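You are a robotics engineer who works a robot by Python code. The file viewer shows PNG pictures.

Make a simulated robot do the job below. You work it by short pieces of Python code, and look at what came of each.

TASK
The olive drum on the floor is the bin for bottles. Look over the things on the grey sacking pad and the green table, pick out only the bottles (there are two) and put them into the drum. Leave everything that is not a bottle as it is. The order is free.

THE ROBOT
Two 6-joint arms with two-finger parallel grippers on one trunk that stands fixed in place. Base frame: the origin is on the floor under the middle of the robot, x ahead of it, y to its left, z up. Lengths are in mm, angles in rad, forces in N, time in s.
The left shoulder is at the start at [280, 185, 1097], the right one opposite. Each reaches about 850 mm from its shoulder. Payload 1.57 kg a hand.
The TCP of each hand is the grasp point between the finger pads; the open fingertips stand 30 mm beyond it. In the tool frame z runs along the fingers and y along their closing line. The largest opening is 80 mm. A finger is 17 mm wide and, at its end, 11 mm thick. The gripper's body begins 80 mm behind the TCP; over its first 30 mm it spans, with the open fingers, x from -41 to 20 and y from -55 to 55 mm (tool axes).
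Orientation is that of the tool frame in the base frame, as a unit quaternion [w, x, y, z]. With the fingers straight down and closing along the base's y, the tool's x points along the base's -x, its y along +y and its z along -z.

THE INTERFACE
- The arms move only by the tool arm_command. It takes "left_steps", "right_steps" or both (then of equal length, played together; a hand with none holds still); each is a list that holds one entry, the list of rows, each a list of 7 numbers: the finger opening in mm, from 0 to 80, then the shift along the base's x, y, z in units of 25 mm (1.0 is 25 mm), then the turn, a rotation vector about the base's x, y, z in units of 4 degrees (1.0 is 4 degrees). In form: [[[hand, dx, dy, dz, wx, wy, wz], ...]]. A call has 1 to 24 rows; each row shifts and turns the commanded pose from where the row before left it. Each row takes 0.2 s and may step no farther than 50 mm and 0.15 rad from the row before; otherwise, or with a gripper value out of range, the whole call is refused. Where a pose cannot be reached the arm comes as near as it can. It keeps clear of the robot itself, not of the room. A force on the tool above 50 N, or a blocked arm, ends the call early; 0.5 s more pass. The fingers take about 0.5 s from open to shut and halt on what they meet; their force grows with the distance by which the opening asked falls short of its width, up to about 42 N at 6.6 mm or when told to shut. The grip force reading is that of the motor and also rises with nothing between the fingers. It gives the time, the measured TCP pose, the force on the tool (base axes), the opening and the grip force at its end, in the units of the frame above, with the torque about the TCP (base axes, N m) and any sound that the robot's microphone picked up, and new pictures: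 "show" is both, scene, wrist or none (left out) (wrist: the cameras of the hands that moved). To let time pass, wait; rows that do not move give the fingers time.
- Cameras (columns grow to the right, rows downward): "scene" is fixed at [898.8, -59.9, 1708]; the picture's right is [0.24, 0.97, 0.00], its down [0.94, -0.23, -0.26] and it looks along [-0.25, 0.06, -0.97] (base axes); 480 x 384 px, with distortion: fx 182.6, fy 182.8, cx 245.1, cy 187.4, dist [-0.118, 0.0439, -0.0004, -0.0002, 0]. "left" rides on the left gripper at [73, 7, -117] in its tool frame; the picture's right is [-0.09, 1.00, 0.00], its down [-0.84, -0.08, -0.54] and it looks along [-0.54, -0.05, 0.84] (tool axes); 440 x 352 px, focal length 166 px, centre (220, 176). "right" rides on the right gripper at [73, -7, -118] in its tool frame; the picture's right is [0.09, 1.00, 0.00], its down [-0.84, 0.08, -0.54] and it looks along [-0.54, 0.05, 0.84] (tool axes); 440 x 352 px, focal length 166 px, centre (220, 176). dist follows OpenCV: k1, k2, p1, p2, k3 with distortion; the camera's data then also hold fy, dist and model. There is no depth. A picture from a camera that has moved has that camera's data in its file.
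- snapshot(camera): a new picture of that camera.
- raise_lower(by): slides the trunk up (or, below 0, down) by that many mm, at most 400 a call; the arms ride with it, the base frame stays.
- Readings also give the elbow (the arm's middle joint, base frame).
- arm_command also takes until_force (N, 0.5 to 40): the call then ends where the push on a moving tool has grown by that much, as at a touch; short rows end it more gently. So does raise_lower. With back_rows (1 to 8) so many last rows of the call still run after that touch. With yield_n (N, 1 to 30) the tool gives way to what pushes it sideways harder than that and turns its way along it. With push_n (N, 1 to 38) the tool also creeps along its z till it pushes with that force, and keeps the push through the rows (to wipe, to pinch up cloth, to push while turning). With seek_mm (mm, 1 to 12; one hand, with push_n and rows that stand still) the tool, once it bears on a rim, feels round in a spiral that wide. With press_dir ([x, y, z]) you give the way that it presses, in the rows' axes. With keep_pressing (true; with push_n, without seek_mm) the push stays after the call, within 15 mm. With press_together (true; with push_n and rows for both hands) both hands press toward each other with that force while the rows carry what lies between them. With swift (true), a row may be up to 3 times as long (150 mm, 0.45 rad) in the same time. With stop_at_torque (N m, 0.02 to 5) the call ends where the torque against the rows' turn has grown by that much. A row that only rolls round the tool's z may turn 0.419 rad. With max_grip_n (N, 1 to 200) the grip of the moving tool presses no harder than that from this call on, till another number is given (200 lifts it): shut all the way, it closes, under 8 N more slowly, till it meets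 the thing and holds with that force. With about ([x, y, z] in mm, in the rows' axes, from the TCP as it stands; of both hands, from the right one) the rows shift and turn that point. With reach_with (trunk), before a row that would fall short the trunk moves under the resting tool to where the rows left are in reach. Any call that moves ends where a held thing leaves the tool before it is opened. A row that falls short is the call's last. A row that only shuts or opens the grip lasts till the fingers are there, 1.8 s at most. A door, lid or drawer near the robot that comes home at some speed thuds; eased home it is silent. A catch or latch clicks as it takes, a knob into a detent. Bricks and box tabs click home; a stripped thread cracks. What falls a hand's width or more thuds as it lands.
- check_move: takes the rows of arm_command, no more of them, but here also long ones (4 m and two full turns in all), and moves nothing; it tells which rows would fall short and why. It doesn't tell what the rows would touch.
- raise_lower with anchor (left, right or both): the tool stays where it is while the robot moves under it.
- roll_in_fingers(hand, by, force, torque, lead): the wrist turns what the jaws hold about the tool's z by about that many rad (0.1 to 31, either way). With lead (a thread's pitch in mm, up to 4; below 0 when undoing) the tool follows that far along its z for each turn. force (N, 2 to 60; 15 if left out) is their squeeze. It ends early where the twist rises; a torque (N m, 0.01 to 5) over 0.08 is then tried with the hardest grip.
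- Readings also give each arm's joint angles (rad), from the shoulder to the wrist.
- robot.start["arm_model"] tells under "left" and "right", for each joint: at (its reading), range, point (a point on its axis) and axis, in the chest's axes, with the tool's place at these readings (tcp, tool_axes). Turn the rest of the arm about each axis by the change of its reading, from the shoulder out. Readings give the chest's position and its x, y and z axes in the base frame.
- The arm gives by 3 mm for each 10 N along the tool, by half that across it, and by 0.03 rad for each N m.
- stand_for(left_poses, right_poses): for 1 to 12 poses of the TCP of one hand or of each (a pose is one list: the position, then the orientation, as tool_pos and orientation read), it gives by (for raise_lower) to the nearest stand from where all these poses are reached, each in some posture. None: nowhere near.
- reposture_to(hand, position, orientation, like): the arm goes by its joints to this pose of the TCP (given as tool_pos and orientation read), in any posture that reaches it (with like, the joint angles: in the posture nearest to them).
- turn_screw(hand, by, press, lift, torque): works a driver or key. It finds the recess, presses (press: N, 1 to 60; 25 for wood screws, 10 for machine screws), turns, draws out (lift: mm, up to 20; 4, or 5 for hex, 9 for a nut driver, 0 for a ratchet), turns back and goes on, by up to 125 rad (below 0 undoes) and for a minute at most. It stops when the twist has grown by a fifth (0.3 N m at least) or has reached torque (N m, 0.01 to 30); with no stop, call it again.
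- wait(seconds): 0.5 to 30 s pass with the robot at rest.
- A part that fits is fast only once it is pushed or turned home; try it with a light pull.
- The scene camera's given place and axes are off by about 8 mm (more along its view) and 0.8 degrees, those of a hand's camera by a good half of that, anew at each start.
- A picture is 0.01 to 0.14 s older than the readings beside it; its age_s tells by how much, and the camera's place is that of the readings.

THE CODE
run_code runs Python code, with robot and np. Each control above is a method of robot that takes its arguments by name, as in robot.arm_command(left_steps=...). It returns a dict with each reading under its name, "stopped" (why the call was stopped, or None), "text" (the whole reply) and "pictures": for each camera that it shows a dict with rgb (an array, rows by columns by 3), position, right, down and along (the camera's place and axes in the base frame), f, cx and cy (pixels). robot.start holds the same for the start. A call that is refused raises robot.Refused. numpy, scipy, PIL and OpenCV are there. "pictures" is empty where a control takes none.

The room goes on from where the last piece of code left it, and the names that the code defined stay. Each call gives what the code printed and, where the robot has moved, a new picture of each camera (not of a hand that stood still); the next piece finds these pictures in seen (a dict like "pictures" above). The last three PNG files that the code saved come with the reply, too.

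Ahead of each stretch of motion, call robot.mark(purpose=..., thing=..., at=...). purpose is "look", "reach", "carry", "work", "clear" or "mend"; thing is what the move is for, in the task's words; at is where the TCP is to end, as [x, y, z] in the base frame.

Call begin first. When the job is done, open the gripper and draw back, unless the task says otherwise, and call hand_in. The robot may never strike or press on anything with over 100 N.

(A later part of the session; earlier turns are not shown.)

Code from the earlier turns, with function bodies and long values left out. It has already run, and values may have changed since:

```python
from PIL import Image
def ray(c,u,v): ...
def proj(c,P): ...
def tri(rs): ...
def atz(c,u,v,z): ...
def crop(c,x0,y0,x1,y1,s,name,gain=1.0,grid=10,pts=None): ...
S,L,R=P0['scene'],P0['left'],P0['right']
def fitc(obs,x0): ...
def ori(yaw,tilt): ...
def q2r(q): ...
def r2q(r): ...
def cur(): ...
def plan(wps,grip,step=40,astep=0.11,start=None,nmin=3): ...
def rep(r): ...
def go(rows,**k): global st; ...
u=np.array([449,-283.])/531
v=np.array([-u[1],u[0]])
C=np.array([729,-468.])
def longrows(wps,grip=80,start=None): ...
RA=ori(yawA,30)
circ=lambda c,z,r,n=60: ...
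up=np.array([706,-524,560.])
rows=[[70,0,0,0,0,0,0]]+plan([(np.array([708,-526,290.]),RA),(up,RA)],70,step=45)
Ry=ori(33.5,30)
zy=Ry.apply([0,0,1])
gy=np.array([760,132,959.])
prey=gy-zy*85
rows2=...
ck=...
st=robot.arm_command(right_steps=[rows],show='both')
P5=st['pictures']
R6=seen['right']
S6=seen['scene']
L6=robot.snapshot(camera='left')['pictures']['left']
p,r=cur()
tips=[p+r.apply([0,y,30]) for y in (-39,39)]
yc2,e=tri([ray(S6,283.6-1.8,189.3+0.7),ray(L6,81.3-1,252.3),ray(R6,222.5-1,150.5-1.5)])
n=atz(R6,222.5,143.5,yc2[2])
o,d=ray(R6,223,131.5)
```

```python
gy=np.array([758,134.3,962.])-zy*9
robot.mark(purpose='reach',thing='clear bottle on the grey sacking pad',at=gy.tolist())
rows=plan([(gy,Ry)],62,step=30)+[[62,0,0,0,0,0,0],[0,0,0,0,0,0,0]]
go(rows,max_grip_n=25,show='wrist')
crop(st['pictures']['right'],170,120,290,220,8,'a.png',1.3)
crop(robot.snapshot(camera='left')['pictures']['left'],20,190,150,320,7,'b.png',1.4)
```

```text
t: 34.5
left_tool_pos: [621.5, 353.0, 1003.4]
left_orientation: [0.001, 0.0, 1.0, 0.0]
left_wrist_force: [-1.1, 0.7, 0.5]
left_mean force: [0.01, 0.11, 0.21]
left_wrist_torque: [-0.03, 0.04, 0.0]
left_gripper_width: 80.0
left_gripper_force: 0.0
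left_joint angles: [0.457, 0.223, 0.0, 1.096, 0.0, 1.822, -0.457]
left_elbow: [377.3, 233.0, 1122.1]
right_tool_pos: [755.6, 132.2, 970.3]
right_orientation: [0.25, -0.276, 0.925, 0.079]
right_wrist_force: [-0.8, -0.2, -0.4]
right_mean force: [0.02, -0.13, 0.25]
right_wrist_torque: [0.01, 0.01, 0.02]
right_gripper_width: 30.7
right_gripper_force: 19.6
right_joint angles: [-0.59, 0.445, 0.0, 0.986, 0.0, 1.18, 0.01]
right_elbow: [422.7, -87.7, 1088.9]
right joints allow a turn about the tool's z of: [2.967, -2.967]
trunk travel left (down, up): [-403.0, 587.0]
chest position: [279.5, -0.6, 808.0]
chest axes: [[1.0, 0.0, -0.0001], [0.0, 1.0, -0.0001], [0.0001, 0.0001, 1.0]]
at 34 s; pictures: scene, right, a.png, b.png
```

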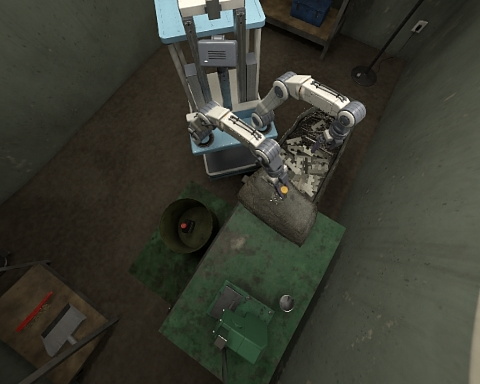

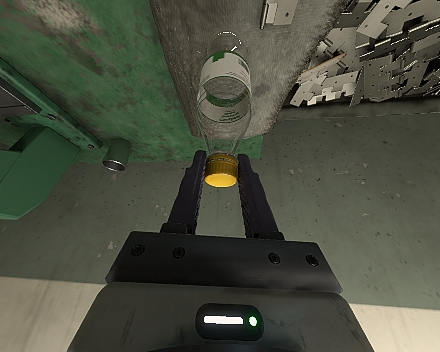

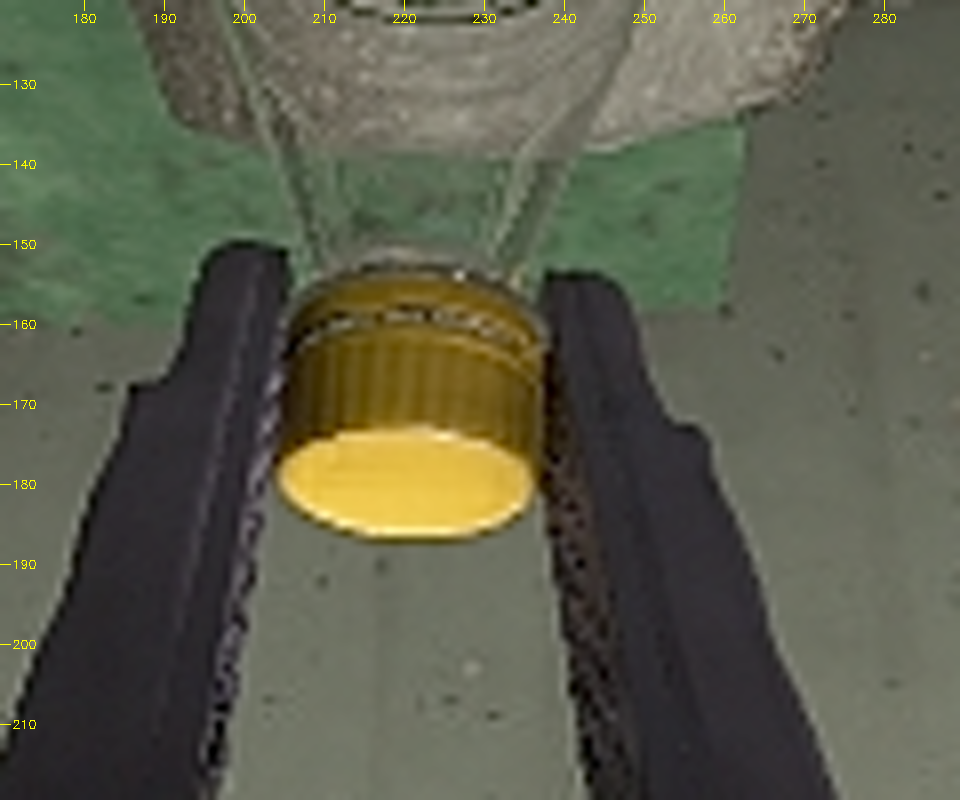

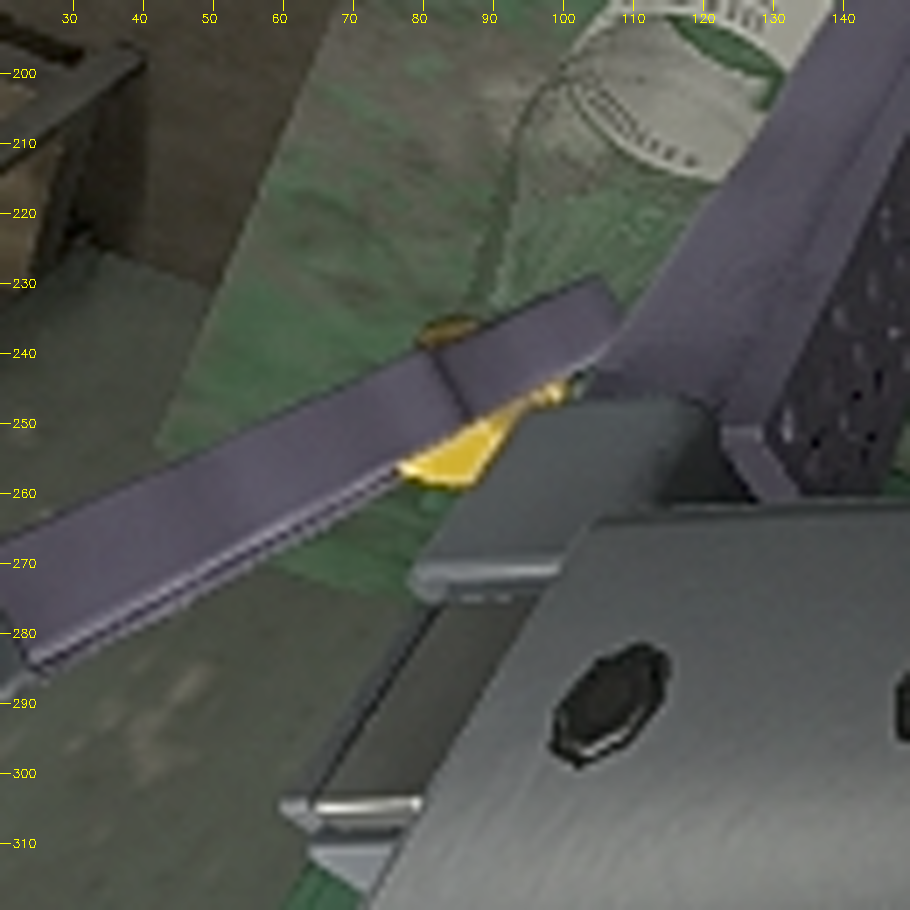

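```python
B=C+15*u+62*v;yawB=np.degrees(np.arctan2(B[1]+185,B[0]-280));RB=ori(yawB,30);print(B,yawB)
print('bar',[atz(S,a,b,500).round() for a,b in [(232,210),(220,228),(203,255)]])
p,r=cur()
rows=plan([(p+[-1,-3,42],Ry),(np.array([754,60,1030.]),ori(27,30)),(np.array([756,-150,1005.]),ori(4,30)),(np.array([766,-375,890.]),ori(-21,30)),(np.array([*B,680.]),RB)],0,step=42)
print(len(rows),np.linalg.norm(np.array(rows)[:,1:4],axis=1).max()*25)
print((p+np.cumsum(np.array(rows)[:,1:4],0)*25).round()[:8])
ck=robot.check_move(right_steps=[rows])['text'];print(ck)
assert 'every row' in ck
robot.mark(purpose='carry',thing='clear bottle into the olive drum',at=[float(B[0]),float(B[1]),225])
go(rows)
```

```text
[ 774.72693032 -423.56873823] -25.74443715947591
bar [array([ 717., -105.,  500.]), array([ 814., -208.,  500.]), array([ 956., -349.,  500.])]
21 47.230843322954605
[[ 755.  132.  988.]
 [ 755.  129. 1012.]
 [ 754.   95. 1026.]
 [ 754.   48. 1030.]
 [ 754.    7. 1028.]
 [ 754.  -35. 1024.]
 [ 755.  -78. 1018.]
 [ 756. -119. 1011.]]
every row is in reach
t: 39.2
left_tool_pos: [621.5, 353.0, 1003.4]
left_orientation: [0.001, 0.0, 1.0, 0.0]
left_wrist_force: [0.4, -0.2, 0.2]
left_wrist_torque: [-0.01, -0.01, -0.01]
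left_gripper_width: 80.0
left_gripper_force: 0.1
left_joint angles: [0.457, 0.223, 0.0, 1.096, 0.0, 1.822, -0.457]
left_elbow: [375.0, 233.5, 1121.1]
right_tool_pos: [773.1, -423.0, 678.9]
right_orientation: [0.251, 0.213, 0.943, -0.057]
right_wrist_force: [-0.8, 0.1, 0.6]
right_wrist_torque: [0.03, 0.0, 0.03]
right_gripper_width: 30.7
right_gripper_force: 25.2
right_joint angles: [0.452, 0.585, 0.0, 1.803, 0.014, 0.236, -0.019]
right_elbow: [471.9, -276.6, 1063.0]
right joints allow a turn about the tool's z of: [2.967, -2.967]
trunk travel left (down, up): [-403.0, 587.0]
chest position: [279.5, -0.6, 808.0]
chest axes: [[1.0, 0.0, -0.0001], [0.0, 1.0, 0.0], [0.0001, 0.0, 1.0]]
at 39 s; pictures: scene, right
```

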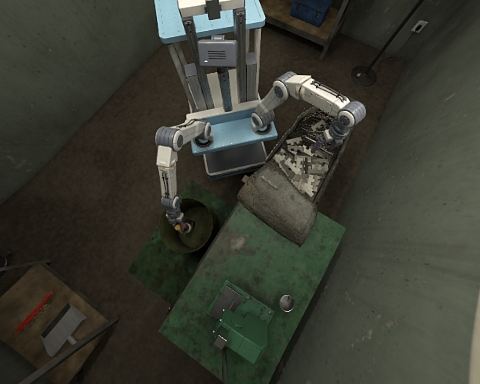

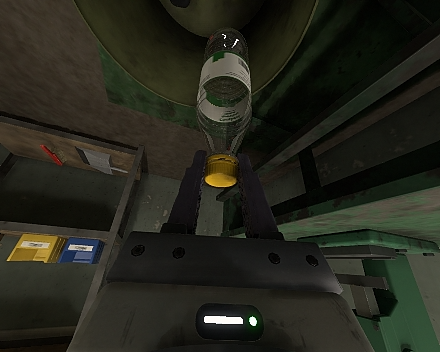

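```python
rows=plan([(np.array([*B,268.]),RB)],0,step=42)
ck=robot.check_move(right_steps=[rows+[[0,0,0,-2.8,0,0,0]]])['text'];print(ck)
assert 'every row' in ck
robot.mark(purpose='carry',thing='clear bottle into the olive drum',at=[float(B[0]),float(B[1]),225])
st=robot.arm_command(right_steps=[rows]);rep(st)
assert st['stopped'] is None
go([[0,0,0,-0.2,0,0,0]]*14,until_force=3)
```

```text
every row is in reach
stopped None t 42.0
  right_tool_pos [774.2, -422.9, 265.5]
  right_orientation [0.251, 0.218, 0.941, -0.059]
  right_wrist_force [-0.5, 0.5, 0.5]
  right_wrist_torque [0.0, 0.02, 0.01]
  right_gripper_width 30.7
  right_gripper_force 25.0
  right_joint angles [0.449, 1.698, 0.0, 1.161, 0.016, -0.239, -0.01]
  left_tool_pos [621.5, 353.0, 1003.5]
  chest position [279.5, -0.6, 808.0]
t: 44.8
left_tool_pos: [621.4, 353.0, 1003.4]
left_orientation: [0.001, 0.0, 1.0, 0.0]
left_wrist_force: [0.3, -0.4, 0.8]
left_wrist_torque: [0.01, 0.01, -0.01]
left_gripper_width: 80.0
left_gripper_force: 0.0
left_joint angles: [0.457, 0.223, 0.0, 1.096, 0.0, 1.822, -0.457]
left_elbow: [375.0, 233.5, 1121.1]
right_tool_pos: [776.7, -426.1, 221.1]
right_orientation: [0.255, 0.217, 0.94, -0.059]
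right_wrist_force: [1.1, 0.3, 1.2]
right_wrist_torque: [-0.04, -0.16, 0.02]
right_gripper_width: 30.7
right_gripper_force: 24.8
right_joint angles: [0.449, 1.874, 0.0, 0.911, 0.021, -0.173, -0.014]
right_elbow: [552.5, -313.6, 676.2]
right joints allow a turn about the tool's z of: [2.967, -2.967]
trunk travel left (down, up): [-403.0, 587.0]
chest position: [279.4, -0.6, 807.9]
chest axes: [[1.0, 0.0, 0.0], [0.0, 1.0, 0.0], [0.0, 0.0, 1.0]]
stopped in row 12 (right hand): the force on the tool changed by as much as was asked; the commanded pose now lies on the row's line, as far along as the tool got
at 45 s; pictures: scene, right
```

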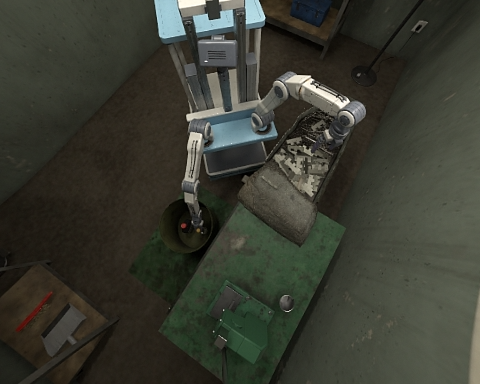

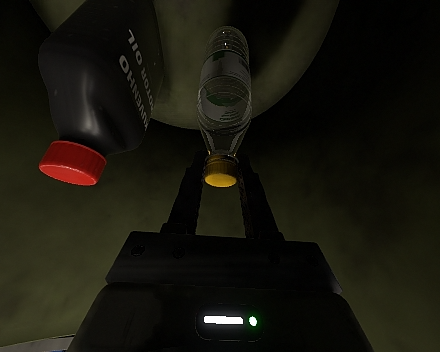

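```python
end=np.array([690,-383,680.])
robot.mark(purpose='clear',thing='clear bottle in the olive drum',at=end.tolist())
rows=[[70,0,0,0,0,0,0]]+plan([(np.array([766,-421,290.]),RB),(np.array([755,-414,480.]),RB),(end,RB)],70,step=45)
ck=robot.check_move(right_steps=[rows])['text'];print(ck)
assert 'every row' in ck
go(rows,show='both')
crop(st['pictures']['scene'],150,160,320,325,6,'a.png',1.6)
Lf=robot.snapshot(camera='left')['pictures']['left']
Image.fromarray(np.hstack([L['rgb'],Lf['rgb']])).resize((1540,616),Image.LANCZOS).save('b.png')
```

```text
every row is in reach
t: 48.4
left_tool_pos: [621.5, 353.0, 1003.4]
left_orientation: [0.001, 0.0, 1.0, 0.0]
left_wrist_force: [0.2, -0.8, -0.3]
left_wrist_torque: [0.0, 0.03, -0.03]
left_gripper_width: 80.0
left_gripper_force: 0.0
left_joint angles: [0.457, 0.223, 0.0, 1.096, 0.0, 1.822, -0.457]
left_elbow: [375.3, 230.1, 1123.3]
right_tool_pos: [689.0, -380.0, 680.4]
right_orientation: [0.249, 0.214, 0.943, -0.057]
right_wrist_force: [0.1, 0.1, -0.5]
right_wrist_torque: [0.02, -0.04, 0.0]
right_gripper_width: 69.6
right_gripper_force: 0.0
right_joint angles: [0.447, 0.375, 0.0, 2.196, -0.01, 0.051, 0.009]
right_elbow: [418.8, -251.3, 1101.7]
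right joints allow a turn about the tool's z of: [3.316, -3.316]
trunk travel left (down, up): [-403.0, 587.0]
chest position: [279.5, -0.6, 808.0]
chest axes: [[1.0, 0.0, -0.0001], [0.0, 1.0, 0.0], [0.0001, 0.0, 1.0]]
at 48 s; pictures: scene, right, a.png, b.png
```

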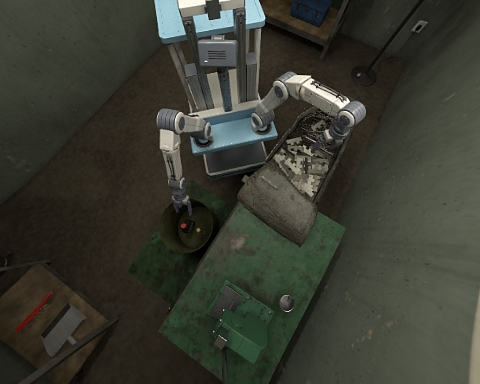

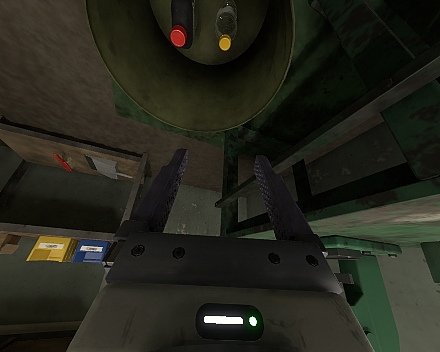

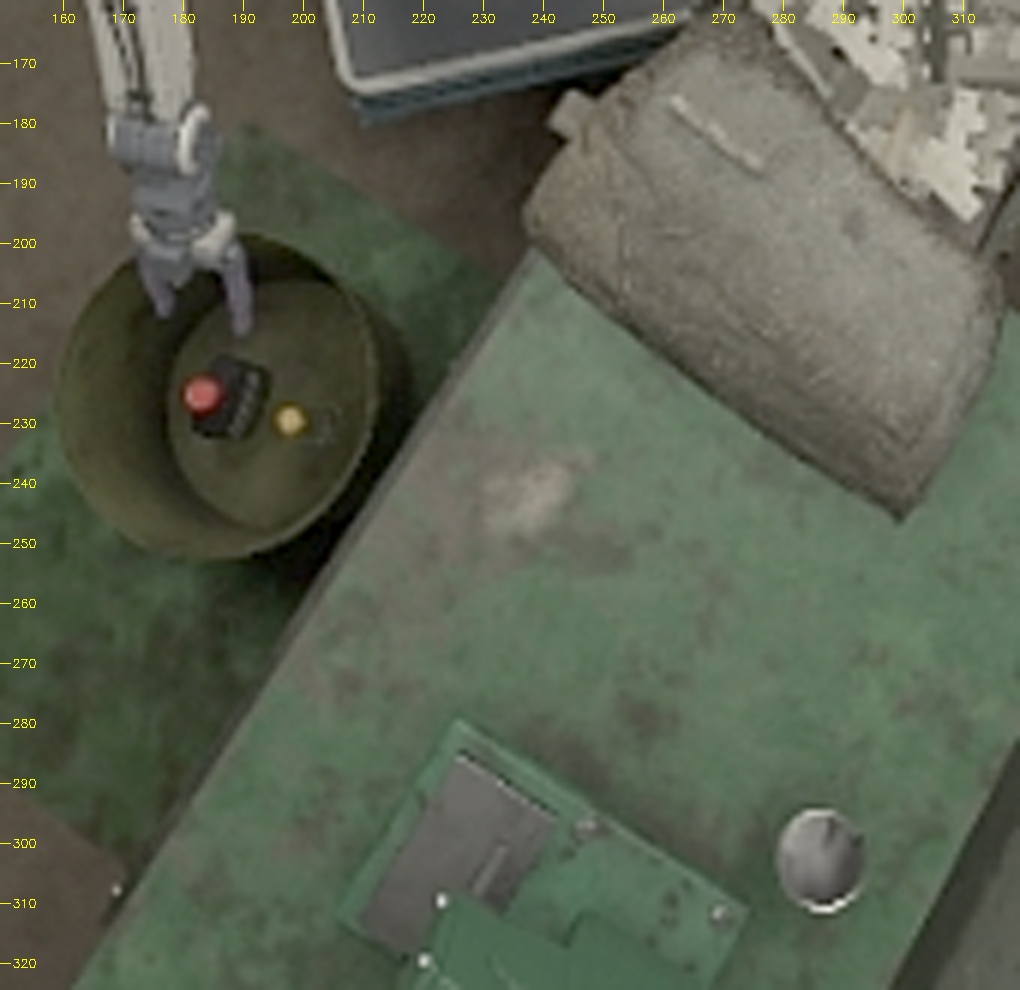

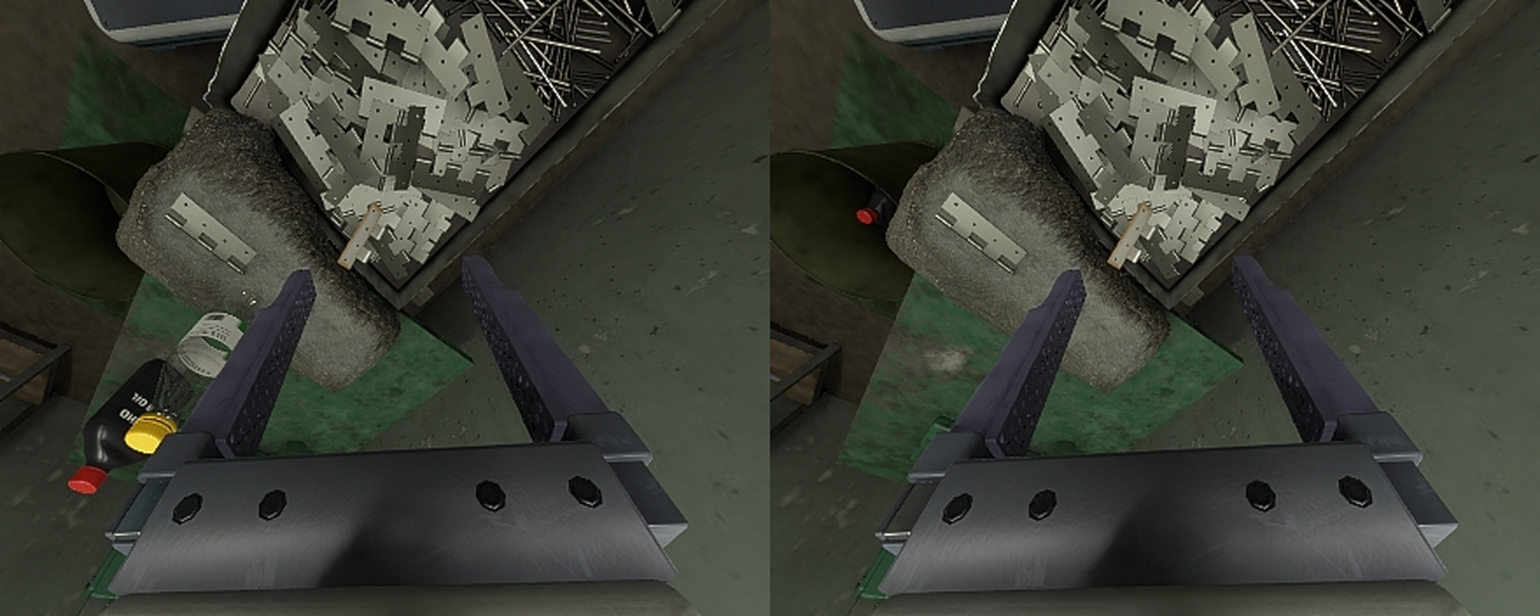

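Request:
hand_in()

```text
Handed in.
```

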